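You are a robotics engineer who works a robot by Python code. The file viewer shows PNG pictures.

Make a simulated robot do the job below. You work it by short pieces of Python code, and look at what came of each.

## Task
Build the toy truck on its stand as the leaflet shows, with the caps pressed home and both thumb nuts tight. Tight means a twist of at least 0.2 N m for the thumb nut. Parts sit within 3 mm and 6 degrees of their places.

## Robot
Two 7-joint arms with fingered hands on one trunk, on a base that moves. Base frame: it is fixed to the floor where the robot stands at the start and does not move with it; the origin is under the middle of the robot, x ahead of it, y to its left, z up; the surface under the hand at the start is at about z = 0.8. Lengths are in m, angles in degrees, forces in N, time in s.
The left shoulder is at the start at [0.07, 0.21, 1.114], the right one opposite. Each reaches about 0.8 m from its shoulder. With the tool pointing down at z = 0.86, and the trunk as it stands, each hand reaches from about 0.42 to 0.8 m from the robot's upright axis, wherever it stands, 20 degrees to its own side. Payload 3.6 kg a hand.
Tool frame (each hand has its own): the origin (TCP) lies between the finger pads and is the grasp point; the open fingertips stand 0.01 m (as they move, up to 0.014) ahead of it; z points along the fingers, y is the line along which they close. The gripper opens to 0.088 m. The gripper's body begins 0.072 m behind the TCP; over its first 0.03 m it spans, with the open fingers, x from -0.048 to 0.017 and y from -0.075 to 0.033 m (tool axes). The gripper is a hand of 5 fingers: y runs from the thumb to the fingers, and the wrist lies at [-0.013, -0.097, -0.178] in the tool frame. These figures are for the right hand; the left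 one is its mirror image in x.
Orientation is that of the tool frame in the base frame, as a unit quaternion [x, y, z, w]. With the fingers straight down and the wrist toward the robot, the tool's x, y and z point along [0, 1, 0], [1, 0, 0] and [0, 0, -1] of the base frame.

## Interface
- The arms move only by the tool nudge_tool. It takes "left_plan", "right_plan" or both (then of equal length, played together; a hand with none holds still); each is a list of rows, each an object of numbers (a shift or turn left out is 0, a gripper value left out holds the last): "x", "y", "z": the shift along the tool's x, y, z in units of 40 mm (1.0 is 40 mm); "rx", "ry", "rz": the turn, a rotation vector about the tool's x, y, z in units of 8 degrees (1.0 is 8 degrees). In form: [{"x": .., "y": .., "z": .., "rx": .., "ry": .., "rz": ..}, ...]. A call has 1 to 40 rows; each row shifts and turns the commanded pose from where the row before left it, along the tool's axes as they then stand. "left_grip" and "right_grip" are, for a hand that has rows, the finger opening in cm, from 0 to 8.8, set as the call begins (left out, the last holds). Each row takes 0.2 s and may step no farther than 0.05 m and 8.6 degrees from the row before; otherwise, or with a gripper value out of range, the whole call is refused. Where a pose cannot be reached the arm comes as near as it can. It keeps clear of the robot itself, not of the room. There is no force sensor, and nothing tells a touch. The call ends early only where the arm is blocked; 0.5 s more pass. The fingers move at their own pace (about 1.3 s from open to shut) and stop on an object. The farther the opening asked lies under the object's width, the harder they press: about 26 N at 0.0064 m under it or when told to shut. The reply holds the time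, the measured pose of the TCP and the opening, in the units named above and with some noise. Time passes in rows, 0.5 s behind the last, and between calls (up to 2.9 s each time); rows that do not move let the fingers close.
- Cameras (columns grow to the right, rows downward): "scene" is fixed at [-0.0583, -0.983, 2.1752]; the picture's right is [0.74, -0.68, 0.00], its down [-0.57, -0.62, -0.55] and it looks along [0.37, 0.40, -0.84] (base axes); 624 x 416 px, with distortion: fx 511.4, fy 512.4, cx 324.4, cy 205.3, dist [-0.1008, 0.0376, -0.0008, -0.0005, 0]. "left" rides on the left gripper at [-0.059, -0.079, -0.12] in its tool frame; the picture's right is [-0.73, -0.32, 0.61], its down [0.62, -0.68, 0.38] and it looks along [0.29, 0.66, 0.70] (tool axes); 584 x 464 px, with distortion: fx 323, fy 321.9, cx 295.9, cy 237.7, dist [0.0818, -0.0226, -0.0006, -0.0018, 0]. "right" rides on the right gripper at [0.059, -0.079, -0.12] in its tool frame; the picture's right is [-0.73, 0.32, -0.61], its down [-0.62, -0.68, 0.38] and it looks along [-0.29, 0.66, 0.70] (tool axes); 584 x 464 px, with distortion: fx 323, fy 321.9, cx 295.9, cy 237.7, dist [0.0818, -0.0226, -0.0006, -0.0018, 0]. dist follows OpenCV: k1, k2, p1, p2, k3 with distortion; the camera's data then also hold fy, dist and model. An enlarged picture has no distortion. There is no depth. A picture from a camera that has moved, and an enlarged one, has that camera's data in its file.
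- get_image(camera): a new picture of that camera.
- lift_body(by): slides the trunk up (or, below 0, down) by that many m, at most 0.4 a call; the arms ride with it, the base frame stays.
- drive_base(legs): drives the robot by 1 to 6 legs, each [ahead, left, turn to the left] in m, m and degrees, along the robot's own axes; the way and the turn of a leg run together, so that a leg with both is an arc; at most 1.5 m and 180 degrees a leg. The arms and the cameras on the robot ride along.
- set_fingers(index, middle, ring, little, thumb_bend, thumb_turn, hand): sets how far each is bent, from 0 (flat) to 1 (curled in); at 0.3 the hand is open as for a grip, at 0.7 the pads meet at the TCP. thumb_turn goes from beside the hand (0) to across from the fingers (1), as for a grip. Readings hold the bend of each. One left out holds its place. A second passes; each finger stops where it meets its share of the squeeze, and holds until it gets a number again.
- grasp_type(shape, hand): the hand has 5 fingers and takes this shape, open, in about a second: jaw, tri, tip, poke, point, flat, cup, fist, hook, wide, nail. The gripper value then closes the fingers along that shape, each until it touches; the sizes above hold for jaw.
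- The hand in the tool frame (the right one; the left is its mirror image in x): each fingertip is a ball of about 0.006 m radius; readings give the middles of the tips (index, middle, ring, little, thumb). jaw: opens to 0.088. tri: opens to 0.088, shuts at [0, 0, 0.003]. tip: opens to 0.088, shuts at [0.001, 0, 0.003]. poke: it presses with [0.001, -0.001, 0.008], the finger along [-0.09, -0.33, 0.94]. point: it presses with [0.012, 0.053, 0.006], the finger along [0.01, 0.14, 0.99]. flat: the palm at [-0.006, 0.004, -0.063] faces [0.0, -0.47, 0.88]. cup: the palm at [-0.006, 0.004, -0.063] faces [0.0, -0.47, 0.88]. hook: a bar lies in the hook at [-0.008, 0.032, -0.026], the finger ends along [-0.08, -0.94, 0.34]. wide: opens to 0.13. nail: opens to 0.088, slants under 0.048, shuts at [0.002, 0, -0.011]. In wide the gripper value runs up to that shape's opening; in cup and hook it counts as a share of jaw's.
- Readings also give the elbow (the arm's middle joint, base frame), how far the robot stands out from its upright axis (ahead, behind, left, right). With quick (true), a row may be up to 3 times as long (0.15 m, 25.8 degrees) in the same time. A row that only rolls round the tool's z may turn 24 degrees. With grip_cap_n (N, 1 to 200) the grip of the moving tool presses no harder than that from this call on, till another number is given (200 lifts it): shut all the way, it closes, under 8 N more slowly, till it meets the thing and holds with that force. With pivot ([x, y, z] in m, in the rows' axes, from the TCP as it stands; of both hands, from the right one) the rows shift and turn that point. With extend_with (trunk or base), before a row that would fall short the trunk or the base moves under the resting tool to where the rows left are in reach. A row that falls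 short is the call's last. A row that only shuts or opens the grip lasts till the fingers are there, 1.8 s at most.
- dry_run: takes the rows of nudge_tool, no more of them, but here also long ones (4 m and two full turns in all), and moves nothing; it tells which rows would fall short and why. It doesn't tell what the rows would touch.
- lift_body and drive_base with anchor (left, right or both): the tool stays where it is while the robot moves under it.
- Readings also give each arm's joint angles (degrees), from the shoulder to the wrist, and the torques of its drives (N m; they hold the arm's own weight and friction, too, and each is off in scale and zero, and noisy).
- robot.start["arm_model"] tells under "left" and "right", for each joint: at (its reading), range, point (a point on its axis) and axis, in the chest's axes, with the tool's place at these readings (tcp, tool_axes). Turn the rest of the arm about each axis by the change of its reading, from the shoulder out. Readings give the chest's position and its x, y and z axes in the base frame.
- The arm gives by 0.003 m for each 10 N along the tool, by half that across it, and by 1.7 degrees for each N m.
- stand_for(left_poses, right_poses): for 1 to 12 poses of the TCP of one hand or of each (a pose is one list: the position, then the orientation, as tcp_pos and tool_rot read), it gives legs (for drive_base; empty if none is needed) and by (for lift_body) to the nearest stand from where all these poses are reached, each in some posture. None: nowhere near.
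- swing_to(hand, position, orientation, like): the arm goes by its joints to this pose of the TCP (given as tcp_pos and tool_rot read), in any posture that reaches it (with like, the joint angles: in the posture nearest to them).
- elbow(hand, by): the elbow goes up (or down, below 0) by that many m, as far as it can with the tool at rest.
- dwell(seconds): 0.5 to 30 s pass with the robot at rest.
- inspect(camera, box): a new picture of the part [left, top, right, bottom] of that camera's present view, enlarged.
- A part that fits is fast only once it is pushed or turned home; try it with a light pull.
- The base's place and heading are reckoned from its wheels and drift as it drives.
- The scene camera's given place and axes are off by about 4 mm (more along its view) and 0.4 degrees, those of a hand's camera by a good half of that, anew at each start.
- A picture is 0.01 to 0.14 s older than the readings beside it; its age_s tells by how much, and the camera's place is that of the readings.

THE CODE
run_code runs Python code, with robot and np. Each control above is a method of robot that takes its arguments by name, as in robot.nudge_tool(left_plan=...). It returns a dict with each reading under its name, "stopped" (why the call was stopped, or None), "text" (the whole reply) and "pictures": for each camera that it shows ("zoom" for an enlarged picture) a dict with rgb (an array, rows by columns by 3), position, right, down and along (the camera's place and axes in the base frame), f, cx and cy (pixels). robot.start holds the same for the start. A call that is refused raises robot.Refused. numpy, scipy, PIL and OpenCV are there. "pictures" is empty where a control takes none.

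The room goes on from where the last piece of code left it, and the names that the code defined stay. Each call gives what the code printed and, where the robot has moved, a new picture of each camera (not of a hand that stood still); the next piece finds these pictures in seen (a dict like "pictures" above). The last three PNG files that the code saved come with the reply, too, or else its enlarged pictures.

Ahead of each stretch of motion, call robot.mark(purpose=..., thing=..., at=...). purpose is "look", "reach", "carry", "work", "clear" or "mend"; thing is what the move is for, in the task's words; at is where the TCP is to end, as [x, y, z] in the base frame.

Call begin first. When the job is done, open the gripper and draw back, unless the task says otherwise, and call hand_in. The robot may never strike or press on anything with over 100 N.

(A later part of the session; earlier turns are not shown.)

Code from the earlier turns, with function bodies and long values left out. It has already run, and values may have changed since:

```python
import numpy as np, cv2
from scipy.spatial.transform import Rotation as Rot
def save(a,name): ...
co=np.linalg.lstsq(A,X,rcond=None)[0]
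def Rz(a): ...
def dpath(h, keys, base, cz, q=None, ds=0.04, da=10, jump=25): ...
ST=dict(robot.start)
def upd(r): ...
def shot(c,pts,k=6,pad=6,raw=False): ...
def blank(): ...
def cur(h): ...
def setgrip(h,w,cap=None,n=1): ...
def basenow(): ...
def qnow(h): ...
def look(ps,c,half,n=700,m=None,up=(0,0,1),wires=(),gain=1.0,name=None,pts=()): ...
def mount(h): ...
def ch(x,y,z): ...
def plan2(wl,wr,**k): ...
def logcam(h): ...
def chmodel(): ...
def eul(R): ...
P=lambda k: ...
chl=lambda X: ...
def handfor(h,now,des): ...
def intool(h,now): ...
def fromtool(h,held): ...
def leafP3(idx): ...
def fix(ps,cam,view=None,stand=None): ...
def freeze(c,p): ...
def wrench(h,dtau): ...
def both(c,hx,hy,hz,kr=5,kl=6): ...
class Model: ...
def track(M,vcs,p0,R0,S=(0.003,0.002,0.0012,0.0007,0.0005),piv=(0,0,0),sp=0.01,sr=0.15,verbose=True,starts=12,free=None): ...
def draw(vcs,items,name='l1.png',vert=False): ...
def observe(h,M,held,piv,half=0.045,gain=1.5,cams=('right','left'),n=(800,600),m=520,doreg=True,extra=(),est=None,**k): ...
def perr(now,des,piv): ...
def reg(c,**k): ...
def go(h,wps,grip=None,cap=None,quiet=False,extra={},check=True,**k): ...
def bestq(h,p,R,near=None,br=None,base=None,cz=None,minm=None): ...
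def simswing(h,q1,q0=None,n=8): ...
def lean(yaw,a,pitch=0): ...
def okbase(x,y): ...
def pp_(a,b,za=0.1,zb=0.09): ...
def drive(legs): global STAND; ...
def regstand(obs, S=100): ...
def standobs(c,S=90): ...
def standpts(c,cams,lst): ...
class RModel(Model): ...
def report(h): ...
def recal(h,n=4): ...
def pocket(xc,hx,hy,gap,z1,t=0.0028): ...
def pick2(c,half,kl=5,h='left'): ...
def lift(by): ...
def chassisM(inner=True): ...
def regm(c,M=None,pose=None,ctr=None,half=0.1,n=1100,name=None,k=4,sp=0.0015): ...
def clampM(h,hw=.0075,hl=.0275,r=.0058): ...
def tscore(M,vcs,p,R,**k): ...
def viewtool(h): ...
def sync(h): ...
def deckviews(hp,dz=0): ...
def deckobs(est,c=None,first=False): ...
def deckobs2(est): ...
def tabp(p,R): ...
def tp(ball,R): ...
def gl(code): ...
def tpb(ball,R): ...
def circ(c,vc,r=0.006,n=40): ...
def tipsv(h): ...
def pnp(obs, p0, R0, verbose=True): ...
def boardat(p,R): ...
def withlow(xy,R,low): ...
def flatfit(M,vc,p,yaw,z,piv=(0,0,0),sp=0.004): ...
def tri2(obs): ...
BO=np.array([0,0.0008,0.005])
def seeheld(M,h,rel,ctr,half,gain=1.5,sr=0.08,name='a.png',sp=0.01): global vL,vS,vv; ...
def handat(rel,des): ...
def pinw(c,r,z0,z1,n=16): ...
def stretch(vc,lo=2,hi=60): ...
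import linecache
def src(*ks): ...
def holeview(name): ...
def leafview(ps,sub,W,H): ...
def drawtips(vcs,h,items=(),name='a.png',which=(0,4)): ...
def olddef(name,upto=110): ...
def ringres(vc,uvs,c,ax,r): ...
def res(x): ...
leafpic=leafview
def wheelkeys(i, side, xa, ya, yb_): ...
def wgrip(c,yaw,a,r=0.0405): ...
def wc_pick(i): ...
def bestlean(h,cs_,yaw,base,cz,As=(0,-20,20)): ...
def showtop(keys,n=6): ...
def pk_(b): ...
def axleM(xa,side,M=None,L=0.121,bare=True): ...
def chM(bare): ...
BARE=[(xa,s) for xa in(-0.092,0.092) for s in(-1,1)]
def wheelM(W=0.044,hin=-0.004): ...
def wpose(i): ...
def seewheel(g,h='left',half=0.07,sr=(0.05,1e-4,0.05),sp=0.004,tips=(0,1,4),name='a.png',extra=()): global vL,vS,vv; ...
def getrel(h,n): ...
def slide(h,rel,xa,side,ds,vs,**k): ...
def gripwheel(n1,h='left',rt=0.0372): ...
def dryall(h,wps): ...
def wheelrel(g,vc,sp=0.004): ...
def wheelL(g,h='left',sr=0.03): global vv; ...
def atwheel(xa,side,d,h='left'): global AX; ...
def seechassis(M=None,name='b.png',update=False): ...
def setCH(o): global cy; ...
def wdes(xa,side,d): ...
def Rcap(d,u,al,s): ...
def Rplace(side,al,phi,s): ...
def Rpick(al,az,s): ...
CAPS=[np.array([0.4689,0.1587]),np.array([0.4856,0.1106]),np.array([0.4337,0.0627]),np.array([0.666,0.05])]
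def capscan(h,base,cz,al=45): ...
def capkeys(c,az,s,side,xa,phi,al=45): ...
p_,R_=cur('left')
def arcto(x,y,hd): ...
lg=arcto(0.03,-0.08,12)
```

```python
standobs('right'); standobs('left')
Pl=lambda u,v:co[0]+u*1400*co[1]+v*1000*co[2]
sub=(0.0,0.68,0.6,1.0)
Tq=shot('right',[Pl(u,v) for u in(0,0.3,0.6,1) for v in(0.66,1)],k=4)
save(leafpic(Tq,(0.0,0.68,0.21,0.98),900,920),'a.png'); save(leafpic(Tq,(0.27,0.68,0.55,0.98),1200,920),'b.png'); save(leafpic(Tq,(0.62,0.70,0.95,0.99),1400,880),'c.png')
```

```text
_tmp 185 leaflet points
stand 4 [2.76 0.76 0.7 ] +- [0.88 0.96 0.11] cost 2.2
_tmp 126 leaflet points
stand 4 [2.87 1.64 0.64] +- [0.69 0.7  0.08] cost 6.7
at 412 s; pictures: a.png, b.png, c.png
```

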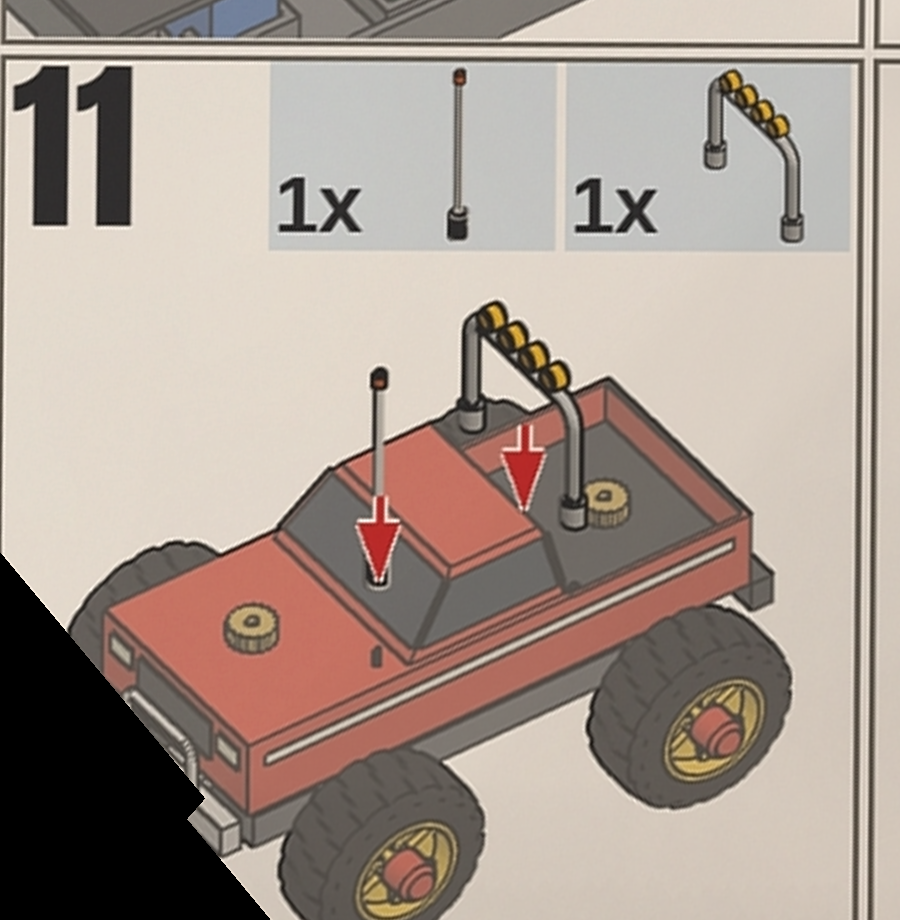

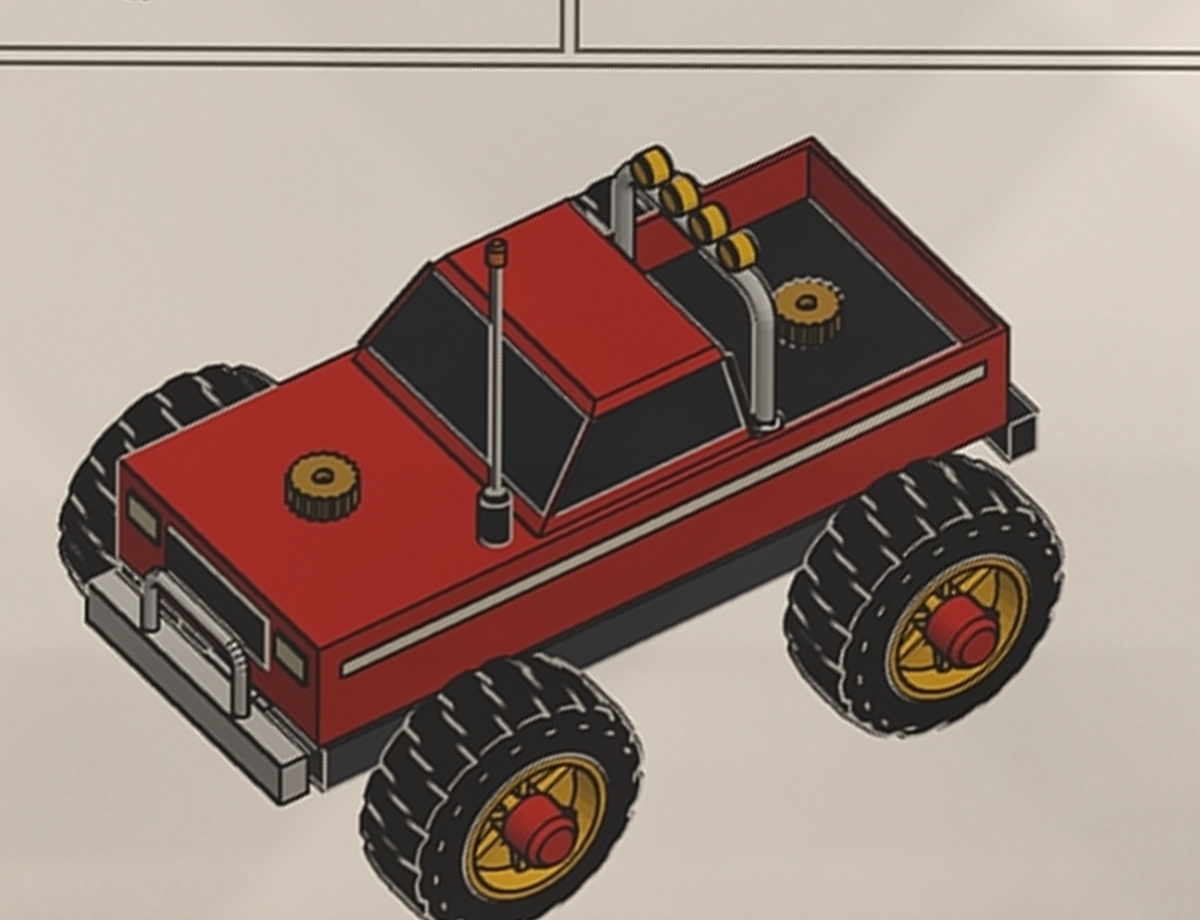

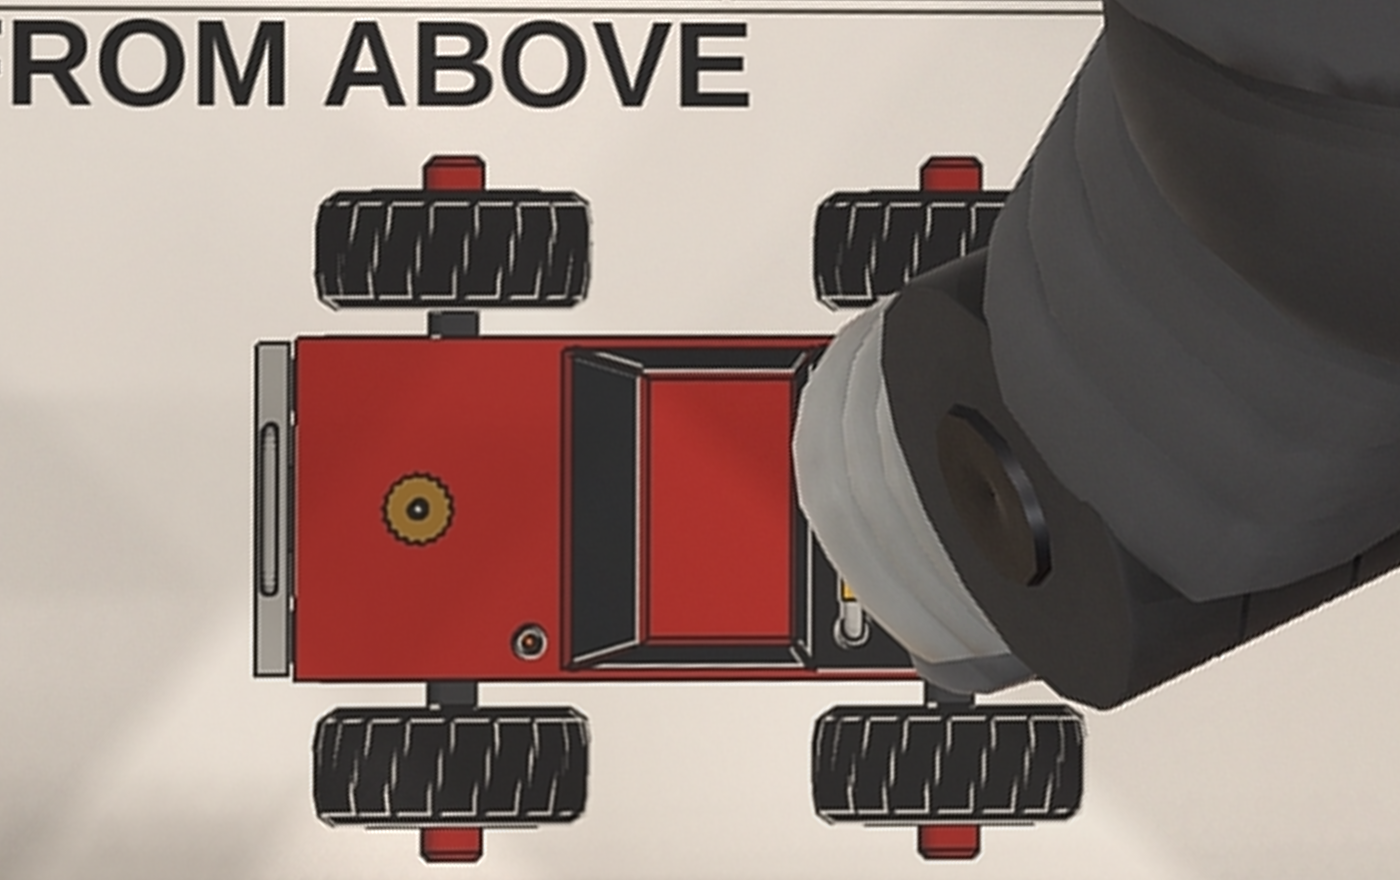

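```python
import time
for n in ['go','dry','dryall','go2','setgrip','swing','bestq','simswing','Rpick','Rplace','capkeys','tpb','cur','meas','viewtool']:
    try:
        print(olddef(n))
    except Exception as e:
        print(n,'ERR',e)
```

```text
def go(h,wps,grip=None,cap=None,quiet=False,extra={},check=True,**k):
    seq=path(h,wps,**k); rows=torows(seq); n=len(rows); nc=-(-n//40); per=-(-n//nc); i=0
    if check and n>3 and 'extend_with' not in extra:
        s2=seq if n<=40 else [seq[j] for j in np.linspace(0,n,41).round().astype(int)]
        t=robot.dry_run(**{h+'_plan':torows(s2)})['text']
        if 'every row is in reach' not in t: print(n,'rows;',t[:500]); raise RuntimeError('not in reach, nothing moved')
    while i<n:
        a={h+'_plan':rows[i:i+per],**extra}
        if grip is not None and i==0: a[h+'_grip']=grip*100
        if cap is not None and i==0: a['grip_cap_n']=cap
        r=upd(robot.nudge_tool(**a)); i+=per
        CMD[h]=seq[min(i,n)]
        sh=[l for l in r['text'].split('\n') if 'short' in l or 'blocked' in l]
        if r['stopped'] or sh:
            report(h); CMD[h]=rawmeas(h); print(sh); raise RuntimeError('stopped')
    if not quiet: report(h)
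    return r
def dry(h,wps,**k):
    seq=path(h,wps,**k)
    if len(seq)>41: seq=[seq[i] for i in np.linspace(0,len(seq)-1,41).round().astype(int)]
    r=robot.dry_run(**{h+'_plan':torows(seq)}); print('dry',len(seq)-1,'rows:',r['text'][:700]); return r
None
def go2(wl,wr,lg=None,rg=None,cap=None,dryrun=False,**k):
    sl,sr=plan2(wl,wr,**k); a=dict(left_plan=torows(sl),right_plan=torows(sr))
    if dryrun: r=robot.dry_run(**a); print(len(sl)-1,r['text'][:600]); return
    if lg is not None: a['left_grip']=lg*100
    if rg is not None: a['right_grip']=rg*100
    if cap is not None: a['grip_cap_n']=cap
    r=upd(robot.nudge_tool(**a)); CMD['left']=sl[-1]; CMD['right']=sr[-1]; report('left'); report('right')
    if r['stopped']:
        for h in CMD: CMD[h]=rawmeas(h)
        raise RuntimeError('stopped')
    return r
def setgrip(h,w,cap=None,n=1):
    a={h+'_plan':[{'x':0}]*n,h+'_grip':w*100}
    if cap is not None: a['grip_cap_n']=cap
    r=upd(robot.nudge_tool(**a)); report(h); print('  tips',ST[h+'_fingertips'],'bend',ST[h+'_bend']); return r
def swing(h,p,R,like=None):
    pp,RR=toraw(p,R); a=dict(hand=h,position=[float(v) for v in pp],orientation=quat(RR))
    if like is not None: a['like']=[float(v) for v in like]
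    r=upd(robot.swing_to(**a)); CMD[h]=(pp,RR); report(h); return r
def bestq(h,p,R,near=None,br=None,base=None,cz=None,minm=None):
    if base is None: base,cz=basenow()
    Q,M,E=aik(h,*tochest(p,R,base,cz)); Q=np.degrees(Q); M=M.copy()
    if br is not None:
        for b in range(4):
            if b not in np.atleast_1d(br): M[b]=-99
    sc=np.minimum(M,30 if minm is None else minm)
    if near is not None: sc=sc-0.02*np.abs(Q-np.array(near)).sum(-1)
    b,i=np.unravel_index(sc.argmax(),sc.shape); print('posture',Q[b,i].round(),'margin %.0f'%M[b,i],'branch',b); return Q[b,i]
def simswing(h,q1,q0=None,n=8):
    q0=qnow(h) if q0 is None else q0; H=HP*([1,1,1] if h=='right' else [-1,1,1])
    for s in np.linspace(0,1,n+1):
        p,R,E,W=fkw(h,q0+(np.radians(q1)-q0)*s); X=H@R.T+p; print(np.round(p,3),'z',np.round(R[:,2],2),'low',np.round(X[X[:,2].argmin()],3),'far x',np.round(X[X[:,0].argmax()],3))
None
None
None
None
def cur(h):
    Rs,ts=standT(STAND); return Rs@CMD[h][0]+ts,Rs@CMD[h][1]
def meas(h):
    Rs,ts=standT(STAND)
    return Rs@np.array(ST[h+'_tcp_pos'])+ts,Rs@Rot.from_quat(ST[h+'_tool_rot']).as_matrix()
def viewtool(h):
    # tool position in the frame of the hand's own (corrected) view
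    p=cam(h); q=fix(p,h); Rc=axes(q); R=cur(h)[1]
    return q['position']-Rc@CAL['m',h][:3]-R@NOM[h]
at 412 s; pictures: none, as the robot has not moved
```

```python
import inspect as _i, linecache
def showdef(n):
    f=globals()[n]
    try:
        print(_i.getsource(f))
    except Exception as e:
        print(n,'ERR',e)
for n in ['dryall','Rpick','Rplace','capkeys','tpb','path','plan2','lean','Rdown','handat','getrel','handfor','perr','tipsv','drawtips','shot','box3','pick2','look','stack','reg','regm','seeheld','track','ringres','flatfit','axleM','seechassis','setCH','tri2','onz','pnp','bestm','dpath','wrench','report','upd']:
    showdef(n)
print(BO, CAPS)
```

```text
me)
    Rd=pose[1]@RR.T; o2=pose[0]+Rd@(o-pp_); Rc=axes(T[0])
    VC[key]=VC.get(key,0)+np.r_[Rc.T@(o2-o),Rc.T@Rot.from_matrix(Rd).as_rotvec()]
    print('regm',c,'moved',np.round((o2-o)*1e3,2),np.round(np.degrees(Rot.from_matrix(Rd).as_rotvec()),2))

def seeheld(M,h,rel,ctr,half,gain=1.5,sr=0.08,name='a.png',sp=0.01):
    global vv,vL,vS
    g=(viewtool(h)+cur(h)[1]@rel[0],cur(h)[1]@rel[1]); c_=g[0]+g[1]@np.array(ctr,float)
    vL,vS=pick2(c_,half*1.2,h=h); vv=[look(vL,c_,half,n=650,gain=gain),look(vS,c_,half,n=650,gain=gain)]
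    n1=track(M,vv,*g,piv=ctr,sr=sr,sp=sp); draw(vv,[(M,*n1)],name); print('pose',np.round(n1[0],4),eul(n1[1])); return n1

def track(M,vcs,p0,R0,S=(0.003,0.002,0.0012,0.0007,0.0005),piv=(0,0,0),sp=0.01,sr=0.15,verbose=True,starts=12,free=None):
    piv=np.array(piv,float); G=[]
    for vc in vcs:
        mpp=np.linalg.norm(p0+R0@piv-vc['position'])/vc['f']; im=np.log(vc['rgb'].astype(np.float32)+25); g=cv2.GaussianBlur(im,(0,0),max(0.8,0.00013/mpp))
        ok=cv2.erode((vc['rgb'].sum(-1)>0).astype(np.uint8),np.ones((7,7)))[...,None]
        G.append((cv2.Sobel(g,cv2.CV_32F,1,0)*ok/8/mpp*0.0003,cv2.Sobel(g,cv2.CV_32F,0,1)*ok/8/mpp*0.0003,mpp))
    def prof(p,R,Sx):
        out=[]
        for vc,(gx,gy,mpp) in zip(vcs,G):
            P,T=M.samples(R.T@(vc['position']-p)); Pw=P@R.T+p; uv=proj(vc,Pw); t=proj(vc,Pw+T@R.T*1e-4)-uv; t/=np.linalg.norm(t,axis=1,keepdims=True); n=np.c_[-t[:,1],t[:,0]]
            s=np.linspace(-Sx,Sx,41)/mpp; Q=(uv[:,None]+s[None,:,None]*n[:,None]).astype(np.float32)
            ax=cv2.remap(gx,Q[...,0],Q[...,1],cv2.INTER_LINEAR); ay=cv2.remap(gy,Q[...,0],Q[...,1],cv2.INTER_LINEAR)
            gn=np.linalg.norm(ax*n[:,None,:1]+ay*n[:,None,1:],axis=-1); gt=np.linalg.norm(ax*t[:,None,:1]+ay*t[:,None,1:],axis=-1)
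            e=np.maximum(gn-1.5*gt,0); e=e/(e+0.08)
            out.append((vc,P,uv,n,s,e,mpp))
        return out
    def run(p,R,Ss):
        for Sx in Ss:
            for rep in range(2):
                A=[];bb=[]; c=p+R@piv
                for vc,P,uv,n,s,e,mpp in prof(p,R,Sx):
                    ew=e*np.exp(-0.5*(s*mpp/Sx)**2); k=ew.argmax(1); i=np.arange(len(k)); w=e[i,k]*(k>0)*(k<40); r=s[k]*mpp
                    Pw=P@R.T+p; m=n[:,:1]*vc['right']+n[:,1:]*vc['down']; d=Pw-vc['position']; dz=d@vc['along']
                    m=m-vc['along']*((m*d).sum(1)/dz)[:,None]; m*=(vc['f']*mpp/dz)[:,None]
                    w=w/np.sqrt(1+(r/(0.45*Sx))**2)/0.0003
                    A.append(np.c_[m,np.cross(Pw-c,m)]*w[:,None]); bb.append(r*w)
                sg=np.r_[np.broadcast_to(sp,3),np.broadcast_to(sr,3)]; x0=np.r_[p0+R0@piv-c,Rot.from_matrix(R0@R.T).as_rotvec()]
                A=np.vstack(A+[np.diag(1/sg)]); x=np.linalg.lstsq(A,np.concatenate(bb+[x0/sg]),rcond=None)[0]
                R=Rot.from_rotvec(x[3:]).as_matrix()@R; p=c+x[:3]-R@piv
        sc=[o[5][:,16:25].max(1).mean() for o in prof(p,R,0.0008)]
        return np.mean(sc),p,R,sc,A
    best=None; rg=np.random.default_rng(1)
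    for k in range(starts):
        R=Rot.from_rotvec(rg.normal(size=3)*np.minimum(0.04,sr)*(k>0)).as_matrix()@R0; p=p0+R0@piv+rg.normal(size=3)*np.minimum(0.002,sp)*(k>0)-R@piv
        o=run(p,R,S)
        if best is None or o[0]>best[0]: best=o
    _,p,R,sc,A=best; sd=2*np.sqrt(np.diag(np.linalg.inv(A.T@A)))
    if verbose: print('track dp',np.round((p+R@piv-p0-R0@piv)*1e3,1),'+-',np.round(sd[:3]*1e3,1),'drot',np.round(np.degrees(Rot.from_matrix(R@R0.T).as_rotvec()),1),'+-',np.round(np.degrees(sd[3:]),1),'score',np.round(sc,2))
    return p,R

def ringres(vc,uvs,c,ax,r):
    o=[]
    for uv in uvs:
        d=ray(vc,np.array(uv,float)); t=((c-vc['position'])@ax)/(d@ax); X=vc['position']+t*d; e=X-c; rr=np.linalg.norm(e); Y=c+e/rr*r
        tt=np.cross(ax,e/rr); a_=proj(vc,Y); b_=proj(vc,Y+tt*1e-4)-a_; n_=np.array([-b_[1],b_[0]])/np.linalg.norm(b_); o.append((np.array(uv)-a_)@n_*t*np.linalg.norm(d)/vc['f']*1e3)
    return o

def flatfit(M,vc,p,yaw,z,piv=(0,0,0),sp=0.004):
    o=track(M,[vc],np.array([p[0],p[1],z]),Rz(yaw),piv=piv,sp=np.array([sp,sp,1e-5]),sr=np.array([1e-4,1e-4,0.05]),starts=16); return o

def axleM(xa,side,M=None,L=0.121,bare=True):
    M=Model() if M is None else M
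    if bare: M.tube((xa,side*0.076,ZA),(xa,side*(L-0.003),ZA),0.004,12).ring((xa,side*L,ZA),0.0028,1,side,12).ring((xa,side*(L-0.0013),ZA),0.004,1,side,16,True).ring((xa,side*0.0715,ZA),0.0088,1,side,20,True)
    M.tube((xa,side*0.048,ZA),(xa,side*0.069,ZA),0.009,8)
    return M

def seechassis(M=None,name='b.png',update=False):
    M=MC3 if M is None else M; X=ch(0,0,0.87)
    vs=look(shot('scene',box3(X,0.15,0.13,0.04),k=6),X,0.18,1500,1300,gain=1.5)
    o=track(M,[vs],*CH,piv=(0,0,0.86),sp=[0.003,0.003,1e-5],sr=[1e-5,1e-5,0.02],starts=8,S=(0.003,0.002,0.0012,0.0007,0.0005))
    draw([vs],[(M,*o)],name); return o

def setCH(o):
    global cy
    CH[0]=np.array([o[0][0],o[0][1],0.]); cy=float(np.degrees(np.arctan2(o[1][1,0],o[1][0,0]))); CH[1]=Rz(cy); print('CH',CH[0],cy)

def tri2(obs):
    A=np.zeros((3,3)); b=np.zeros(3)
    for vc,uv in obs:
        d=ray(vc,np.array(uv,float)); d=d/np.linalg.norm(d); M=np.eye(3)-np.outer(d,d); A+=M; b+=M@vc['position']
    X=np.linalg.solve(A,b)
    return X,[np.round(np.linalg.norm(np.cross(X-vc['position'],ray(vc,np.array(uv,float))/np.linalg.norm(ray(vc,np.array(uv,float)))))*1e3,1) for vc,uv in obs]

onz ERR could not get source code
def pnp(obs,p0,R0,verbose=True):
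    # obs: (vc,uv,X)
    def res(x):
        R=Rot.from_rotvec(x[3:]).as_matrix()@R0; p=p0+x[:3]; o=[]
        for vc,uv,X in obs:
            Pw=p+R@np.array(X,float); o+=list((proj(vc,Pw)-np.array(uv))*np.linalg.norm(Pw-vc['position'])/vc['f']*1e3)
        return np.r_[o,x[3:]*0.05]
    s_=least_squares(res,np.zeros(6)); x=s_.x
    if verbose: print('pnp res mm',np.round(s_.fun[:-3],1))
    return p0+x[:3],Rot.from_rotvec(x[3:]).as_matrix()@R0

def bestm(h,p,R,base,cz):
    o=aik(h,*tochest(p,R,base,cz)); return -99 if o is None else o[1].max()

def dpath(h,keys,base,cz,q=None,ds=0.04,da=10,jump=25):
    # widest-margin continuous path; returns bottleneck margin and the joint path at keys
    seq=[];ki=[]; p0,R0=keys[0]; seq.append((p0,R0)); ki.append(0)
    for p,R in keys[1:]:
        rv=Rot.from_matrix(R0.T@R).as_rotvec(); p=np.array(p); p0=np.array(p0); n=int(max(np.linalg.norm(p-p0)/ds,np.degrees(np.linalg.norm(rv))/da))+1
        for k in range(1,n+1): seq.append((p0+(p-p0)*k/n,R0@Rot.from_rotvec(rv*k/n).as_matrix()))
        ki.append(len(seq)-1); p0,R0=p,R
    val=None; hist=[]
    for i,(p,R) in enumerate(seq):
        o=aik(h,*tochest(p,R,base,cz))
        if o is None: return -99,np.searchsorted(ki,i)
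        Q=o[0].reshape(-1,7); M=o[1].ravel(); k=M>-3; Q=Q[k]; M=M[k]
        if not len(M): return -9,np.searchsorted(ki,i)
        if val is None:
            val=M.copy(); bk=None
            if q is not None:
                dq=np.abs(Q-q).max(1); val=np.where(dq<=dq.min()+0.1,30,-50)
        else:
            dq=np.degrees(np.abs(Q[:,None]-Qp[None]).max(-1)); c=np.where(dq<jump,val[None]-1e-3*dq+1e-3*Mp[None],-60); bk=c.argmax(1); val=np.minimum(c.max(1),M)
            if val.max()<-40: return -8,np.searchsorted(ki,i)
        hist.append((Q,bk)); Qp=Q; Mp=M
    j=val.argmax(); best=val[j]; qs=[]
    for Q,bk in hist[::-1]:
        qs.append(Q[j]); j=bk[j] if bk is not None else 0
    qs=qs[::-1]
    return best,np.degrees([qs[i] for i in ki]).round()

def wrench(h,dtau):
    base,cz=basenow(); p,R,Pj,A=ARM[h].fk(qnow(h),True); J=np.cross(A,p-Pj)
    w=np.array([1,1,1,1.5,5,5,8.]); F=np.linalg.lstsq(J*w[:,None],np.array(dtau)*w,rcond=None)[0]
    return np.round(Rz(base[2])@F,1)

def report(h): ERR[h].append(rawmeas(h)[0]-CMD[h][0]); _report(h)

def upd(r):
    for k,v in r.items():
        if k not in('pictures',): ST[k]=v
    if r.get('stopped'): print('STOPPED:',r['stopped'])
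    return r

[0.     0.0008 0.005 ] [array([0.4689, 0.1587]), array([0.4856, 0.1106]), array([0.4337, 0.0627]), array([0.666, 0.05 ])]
at 412 s; pictures: none, as the robot has not moved
```

```python
from PIL import Image
for c in ['scene','left','right']:
    r=robot.get_image(camera=c)
    p=list(r['pictures'].values())[0]
    Image.fromarray(p['rgb']).resize((p['rgb'].shape[1]*2,p['rgb'].shape[0]*2),Image.LANCZOS).save('now_%s.png'%c)
print(r['text'][:1500])
```

```text
taken
at 415 s; pictures: now_scene.png, now_left.png, now_right.png
```

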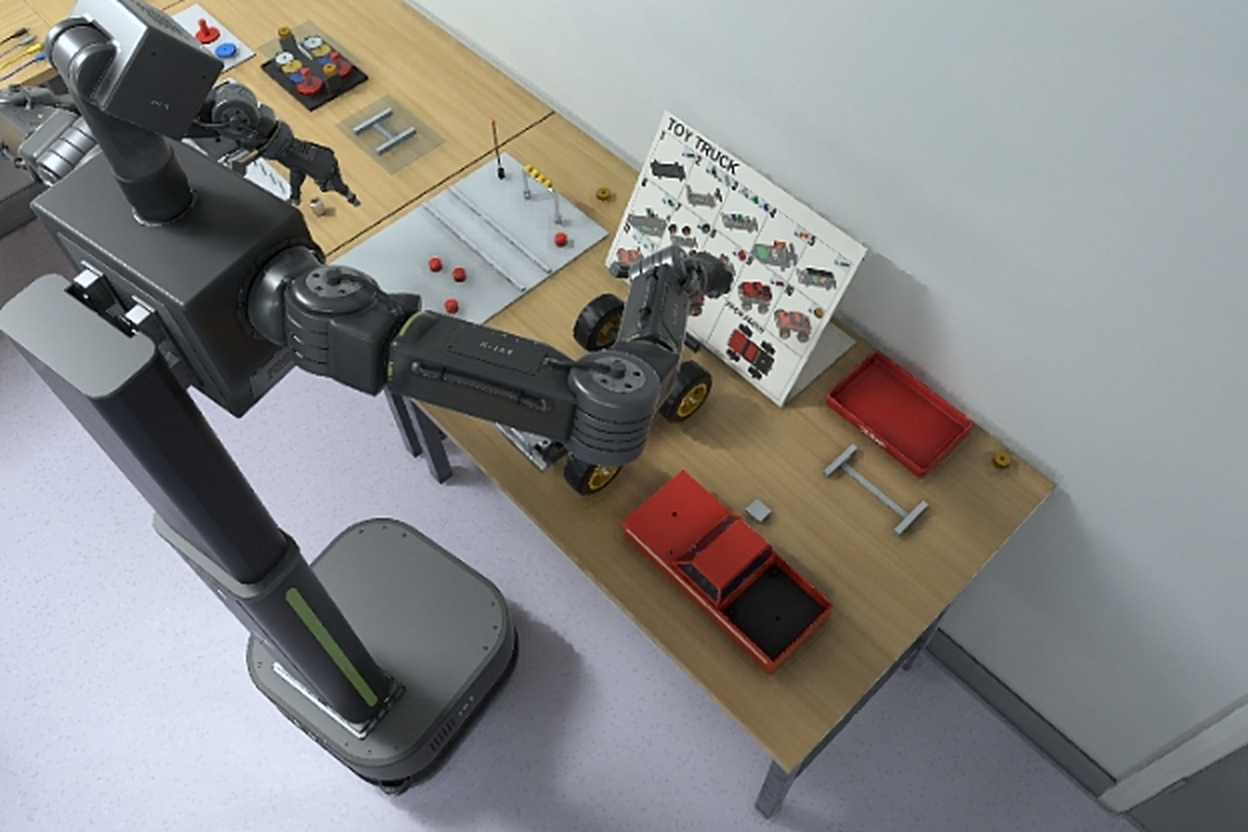

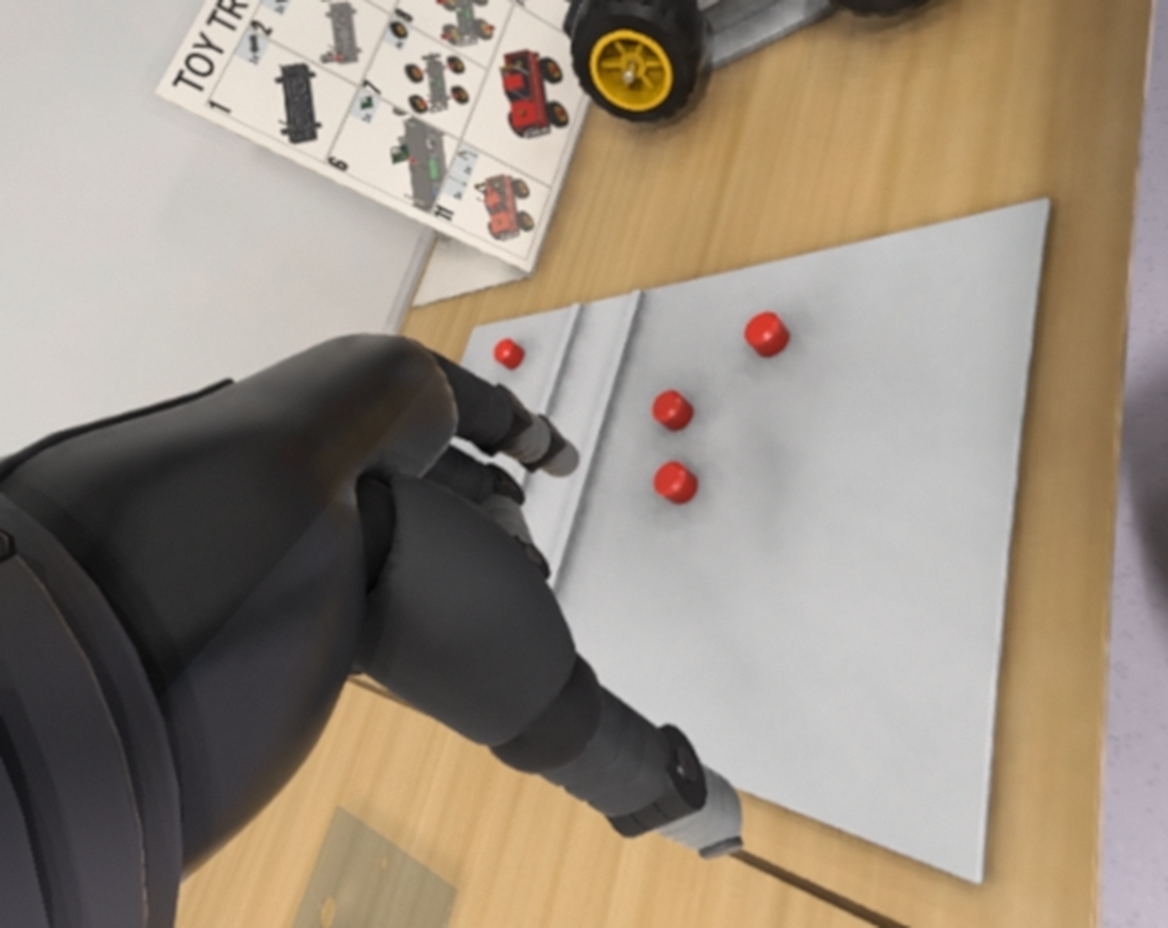

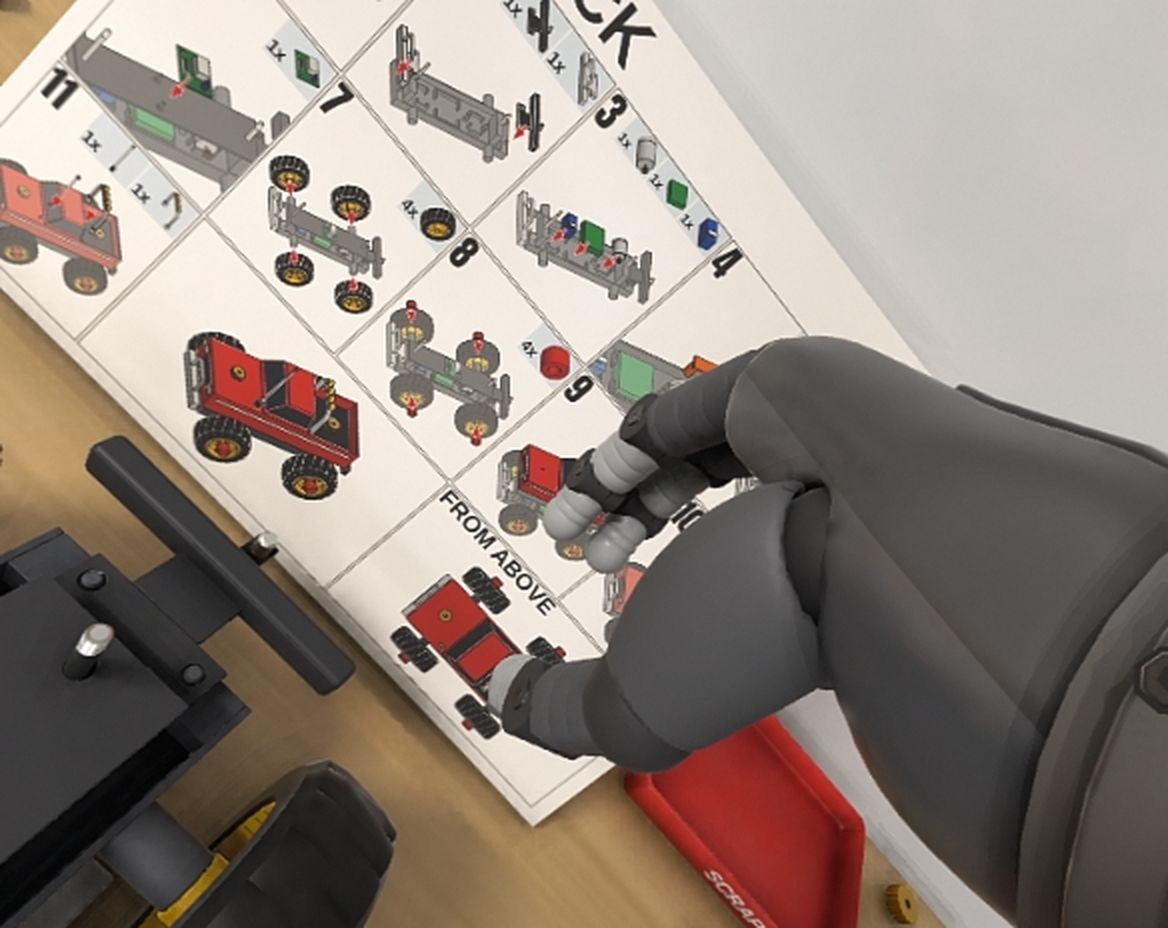

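```python
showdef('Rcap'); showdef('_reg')
base,cz=basenow(); print(base,cz)
for h in ['left','right']: print(h,np.round(cur(h)[0],4),eul(cur(h)[1]),np.degrees(qnow(h)).round(),ST[h+'_fingertips'])
for c,xa in [(CAPS[0],0.092),(CAPS[1],-0.092),(CAPS[1],0.092),(CAPS[0],-0.092)]:
  for az in [-120,-135,-150,-165,-180]:
    for phi in [0,15,30]:
        ks,ang=capkeys(c,az,-1,1,xa,phi)
        m,qs=dpath('left',ks,base,cz)
        print(c,xa,az,phi,'turn %.0f'%ang,'margin %.0f'%m, qs[1] if m>0 else qs, qs[-2] if m>0 else '')
```

```text
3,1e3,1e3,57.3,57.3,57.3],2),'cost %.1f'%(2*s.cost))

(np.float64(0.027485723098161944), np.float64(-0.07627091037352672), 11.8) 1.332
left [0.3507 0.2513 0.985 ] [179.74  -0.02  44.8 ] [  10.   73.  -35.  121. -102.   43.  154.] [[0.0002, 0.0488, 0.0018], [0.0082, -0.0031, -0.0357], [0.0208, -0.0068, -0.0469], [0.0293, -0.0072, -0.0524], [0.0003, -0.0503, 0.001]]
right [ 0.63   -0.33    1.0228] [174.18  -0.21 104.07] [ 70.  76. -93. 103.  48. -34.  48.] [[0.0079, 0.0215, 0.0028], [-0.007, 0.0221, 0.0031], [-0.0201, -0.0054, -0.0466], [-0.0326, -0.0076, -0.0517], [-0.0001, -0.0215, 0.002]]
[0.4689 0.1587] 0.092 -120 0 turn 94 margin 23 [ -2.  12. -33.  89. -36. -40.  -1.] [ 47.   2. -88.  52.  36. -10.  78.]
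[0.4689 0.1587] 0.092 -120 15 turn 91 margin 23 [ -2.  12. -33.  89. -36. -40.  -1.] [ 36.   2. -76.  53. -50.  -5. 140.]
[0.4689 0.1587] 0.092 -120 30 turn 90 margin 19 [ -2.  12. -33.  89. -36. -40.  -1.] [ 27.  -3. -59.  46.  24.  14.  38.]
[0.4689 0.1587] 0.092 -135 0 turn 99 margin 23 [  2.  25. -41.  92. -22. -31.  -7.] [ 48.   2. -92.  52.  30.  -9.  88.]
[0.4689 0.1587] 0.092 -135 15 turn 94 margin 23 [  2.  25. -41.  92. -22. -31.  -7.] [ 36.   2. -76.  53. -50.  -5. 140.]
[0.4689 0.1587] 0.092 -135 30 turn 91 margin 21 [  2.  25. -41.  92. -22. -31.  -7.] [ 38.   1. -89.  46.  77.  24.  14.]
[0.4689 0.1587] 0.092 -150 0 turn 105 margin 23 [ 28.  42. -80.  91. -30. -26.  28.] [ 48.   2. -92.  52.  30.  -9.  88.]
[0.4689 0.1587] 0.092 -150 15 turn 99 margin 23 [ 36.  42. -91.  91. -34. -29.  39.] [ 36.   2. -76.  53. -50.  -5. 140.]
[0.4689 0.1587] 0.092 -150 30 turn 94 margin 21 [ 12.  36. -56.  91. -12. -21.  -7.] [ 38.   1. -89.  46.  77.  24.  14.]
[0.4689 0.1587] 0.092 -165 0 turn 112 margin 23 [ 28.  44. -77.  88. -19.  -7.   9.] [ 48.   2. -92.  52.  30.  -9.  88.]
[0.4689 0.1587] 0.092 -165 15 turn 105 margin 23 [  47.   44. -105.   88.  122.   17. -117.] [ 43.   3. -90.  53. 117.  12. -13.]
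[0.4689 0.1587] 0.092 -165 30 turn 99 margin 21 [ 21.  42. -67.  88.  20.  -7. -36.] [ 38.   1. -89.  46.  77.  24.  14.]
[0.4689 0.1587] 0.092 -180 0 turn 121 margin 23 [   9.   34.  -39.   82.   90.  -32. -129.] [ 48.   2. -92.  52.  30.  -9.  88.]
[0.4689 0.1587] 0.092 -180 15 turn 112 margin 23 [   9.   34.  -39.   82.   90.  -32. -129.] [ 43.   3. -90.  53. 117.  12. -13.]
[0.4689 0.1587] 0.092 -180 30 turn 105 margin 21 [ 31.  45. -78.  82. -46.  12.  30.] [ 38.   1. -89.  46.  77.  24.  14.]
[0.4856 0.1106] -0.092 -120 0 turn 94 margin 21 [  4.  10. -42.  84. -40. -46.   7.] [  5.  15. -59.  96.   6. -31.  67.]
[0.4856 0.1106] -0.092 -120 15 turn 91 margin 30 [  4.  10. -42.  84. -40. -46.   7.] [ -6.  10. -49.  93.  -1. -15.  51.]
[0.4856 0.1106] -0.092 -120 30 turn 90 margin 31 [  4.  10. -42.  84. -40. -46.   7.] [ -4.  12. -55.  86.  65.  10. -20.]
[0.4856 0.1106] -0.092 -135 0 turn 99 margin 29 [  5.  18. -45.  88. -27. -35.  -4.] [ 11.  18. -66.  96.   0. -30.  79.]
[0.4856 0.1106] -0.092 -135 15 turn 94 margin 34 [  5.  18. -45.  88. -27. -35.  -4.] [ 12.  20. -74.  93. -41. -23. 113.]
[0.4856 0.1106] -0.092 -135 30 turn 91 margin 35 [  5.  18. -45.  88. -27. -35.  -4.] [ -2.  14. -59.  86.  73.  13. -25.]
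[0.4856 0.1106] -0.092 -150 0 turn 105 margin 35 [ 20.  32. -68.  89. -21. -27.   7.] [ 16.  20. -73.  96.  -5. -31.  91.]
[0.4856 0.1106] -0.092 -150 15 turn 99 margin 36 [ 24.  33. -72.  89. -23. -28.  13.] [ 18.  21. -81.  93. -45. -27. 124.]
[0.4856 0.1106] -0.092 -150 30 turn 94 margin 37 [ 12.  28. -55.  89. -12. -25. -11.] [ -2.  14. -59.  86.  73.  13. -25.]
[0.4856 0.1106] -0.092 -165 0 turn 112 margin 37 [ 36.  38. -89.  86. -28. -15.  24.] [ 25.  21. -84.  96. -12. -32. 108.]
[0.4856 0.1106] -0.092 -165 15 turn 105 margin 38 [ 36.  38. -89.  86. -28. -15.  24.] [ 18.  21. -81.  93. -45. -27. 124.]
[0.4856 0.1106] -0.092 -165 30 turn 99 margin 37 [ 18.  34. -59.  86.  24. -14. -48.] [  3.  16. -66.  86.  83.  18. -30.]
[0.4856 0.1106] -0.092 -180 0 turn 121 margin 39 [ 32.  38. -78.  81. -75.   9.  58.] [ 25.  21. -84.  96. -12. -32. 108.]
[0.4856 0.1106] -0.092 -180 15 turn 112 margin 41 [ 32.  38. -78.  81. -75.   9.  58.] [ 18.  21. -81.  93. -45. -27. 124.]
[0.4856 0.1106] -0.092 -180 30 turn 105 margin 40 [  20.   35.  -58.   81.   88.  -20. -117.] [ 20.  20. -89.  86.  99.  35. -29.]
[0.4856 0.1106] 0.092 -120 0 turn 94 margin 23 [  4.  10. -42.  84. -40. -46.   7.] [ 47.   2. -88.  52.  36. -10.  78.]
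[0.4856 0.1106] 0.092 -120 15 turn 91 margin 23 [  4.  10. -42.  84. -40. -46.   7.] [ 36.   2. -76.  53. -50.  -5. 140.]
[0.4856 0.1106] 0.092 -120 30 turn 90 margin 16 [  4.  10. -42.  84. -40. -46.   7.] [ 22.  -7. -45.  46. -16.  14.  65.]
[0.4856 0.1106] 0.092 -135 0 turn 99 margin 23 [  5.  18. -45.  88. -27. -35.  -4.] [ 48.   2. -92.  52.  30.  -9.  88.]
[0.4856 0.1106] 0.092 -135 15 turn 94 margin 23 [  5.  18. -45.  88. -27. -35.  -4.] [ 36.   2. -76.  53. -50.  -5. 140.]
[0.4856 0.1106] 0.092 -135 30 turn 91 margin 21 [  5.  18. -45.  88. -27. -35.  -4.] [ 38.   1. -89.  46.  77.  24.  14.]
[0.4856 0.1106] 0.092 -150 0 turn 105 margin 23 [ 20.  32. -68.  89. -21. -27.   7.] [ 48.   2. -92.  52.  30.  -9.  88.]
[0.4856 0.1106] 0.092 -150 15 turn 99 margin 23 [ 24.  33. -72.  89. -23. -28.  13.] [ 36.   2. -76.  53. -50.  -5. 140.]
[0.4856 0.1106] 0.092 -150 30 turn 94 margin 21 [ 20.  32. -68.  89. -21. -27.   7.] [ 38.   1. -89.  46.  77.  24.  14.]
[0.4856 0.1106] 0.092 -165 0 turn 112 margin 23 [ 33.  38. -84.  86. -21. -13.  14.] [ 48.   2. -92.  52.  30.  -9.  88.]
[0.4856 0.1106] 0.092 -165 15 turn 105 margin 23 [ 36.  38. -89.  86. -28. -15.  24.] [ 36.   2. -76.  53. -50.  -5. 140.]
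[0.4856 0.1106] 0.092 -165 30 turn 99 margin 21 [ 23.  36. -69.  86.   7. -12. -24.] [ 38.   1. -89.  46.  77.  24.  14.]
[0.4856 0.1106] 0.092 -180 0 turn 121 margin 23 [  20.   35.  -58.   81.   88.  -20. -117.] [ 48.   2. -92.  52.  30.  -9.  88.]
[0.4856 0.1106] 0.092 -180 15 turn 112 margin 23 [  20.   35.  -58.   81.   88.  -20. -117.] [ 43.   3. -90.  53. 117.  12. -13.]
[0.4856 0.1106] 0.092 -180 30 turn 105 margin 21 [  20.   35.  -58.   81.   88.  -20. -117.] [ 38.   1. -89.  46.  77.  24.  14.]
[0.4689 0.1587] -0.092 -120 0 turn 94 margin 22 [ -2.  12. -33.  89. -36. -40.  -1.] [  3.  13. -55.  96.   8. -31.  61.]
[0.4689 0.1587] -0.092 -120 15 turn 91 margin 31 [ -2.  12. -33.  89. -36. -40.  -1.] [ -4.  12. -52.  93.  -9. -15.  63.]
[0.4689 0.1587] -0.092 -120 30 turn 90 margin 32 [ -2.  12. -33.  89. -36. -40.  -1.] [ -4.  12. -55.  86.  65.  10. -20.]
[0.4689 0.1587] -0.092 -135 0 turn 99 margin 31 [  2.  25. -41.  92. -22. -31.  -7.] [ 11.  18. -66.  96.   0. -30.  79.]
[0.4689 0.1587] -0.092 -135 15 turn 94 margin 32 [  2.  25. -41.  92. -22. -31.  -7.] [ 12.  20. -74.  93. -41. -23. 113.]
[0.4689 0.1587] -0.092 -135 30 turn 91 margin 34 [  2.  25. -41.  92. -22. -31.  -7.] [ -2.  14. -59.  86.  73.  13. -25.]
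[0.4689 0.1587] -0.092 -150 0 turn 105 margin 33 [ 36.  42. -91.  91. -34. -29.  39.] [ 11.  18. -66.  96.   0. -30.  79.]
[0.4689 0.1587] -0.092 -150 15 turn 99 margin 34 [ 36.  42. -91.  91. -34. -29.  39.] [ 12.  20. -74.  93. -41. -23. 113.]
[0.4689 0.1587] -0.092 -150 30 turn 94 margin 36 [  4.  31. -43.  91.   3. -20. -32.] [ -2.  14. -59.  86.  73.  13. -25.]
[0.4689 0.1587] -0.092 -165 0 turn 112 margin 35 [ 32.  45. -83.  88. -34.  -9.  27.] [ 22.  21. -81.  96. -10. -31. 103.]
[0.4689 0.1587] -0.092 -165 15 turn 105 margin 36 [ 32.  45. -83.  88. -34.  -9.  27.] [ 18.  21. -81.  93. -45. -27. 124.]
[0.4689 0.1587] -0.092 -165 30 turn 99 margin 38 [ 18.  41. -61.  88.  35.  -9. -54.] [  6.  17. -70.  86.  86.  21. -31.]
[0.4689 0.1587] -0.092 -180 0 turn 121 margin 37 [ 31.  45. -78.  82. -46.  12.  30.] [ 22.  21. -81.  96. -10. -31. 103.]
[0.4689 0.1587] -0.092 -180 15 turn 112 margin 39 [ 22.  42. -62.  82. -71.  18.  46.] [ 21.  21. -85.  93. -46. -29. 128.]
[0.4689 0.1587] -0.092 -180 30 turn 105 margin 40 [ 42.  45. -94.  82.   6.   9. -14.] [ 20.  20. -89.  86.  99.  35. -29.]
at 415 s; pictures: none, as the robot has not moved
```

```python
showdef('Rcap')
# close look at leaflet step 8 from the right camera as it stands
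r=robot.inspect(camera='right',box=[245,155,305,205]); Image.fromarray(r['pictures']['zoom']['rgb']).save('a.png')
r=robot.inspect(camera='right',box=[185,140,265,230]); Image.fromarray(r['pictures']['zoom']['rgb']).save('b.png')
r=robot.inspect(camera='right',box=[85,160,185,260]); Image.fromarray(r['pictures']['zoom']['rgb']).save('c.png')
```

```text
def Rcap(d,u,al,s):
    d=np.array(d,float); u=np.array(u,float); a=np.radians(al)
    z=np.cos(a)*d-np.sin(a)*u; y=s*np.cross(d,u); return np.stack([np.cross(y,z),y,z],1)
at 418 s; pictures: a.png, b.png, c.png
```

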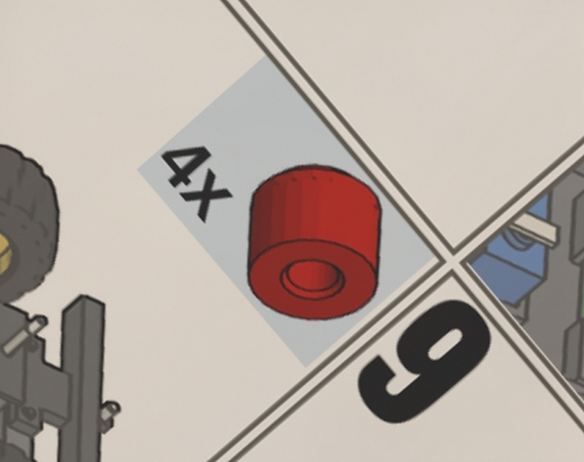

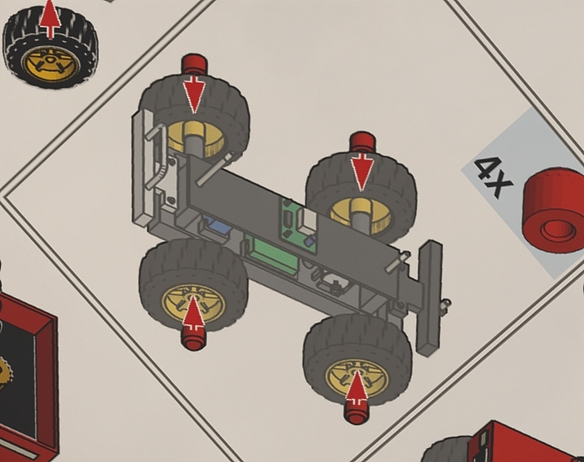

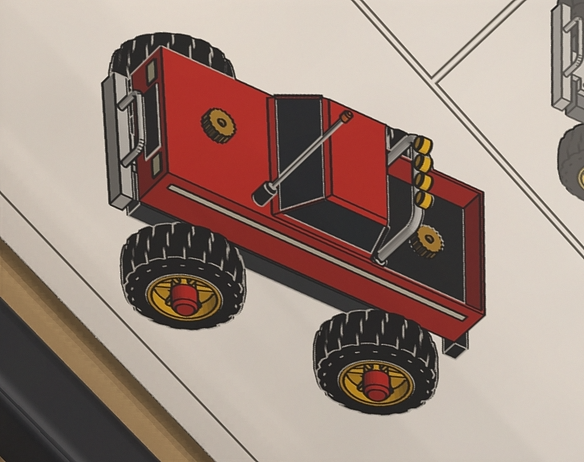

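```python
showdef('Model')
reg('left')
vs=[]
for c in CAPS:
    X=np.r_[c,0.813]
    a,b=pick2(X,0.022,kl=6,h='left')
    vs+=[look(a,X,0.02,400,gain=1.2),look(b,X,0.02,400,gain=1.2)]
save(np.vstack([np.hstack([v['im'] for v in vs[0::2]]),np.hstack([v['im'] for v in vs[1::2]])]),'a.png')
```

```text
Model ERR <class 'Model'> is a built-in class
at 421 s; pictures: a.png
```

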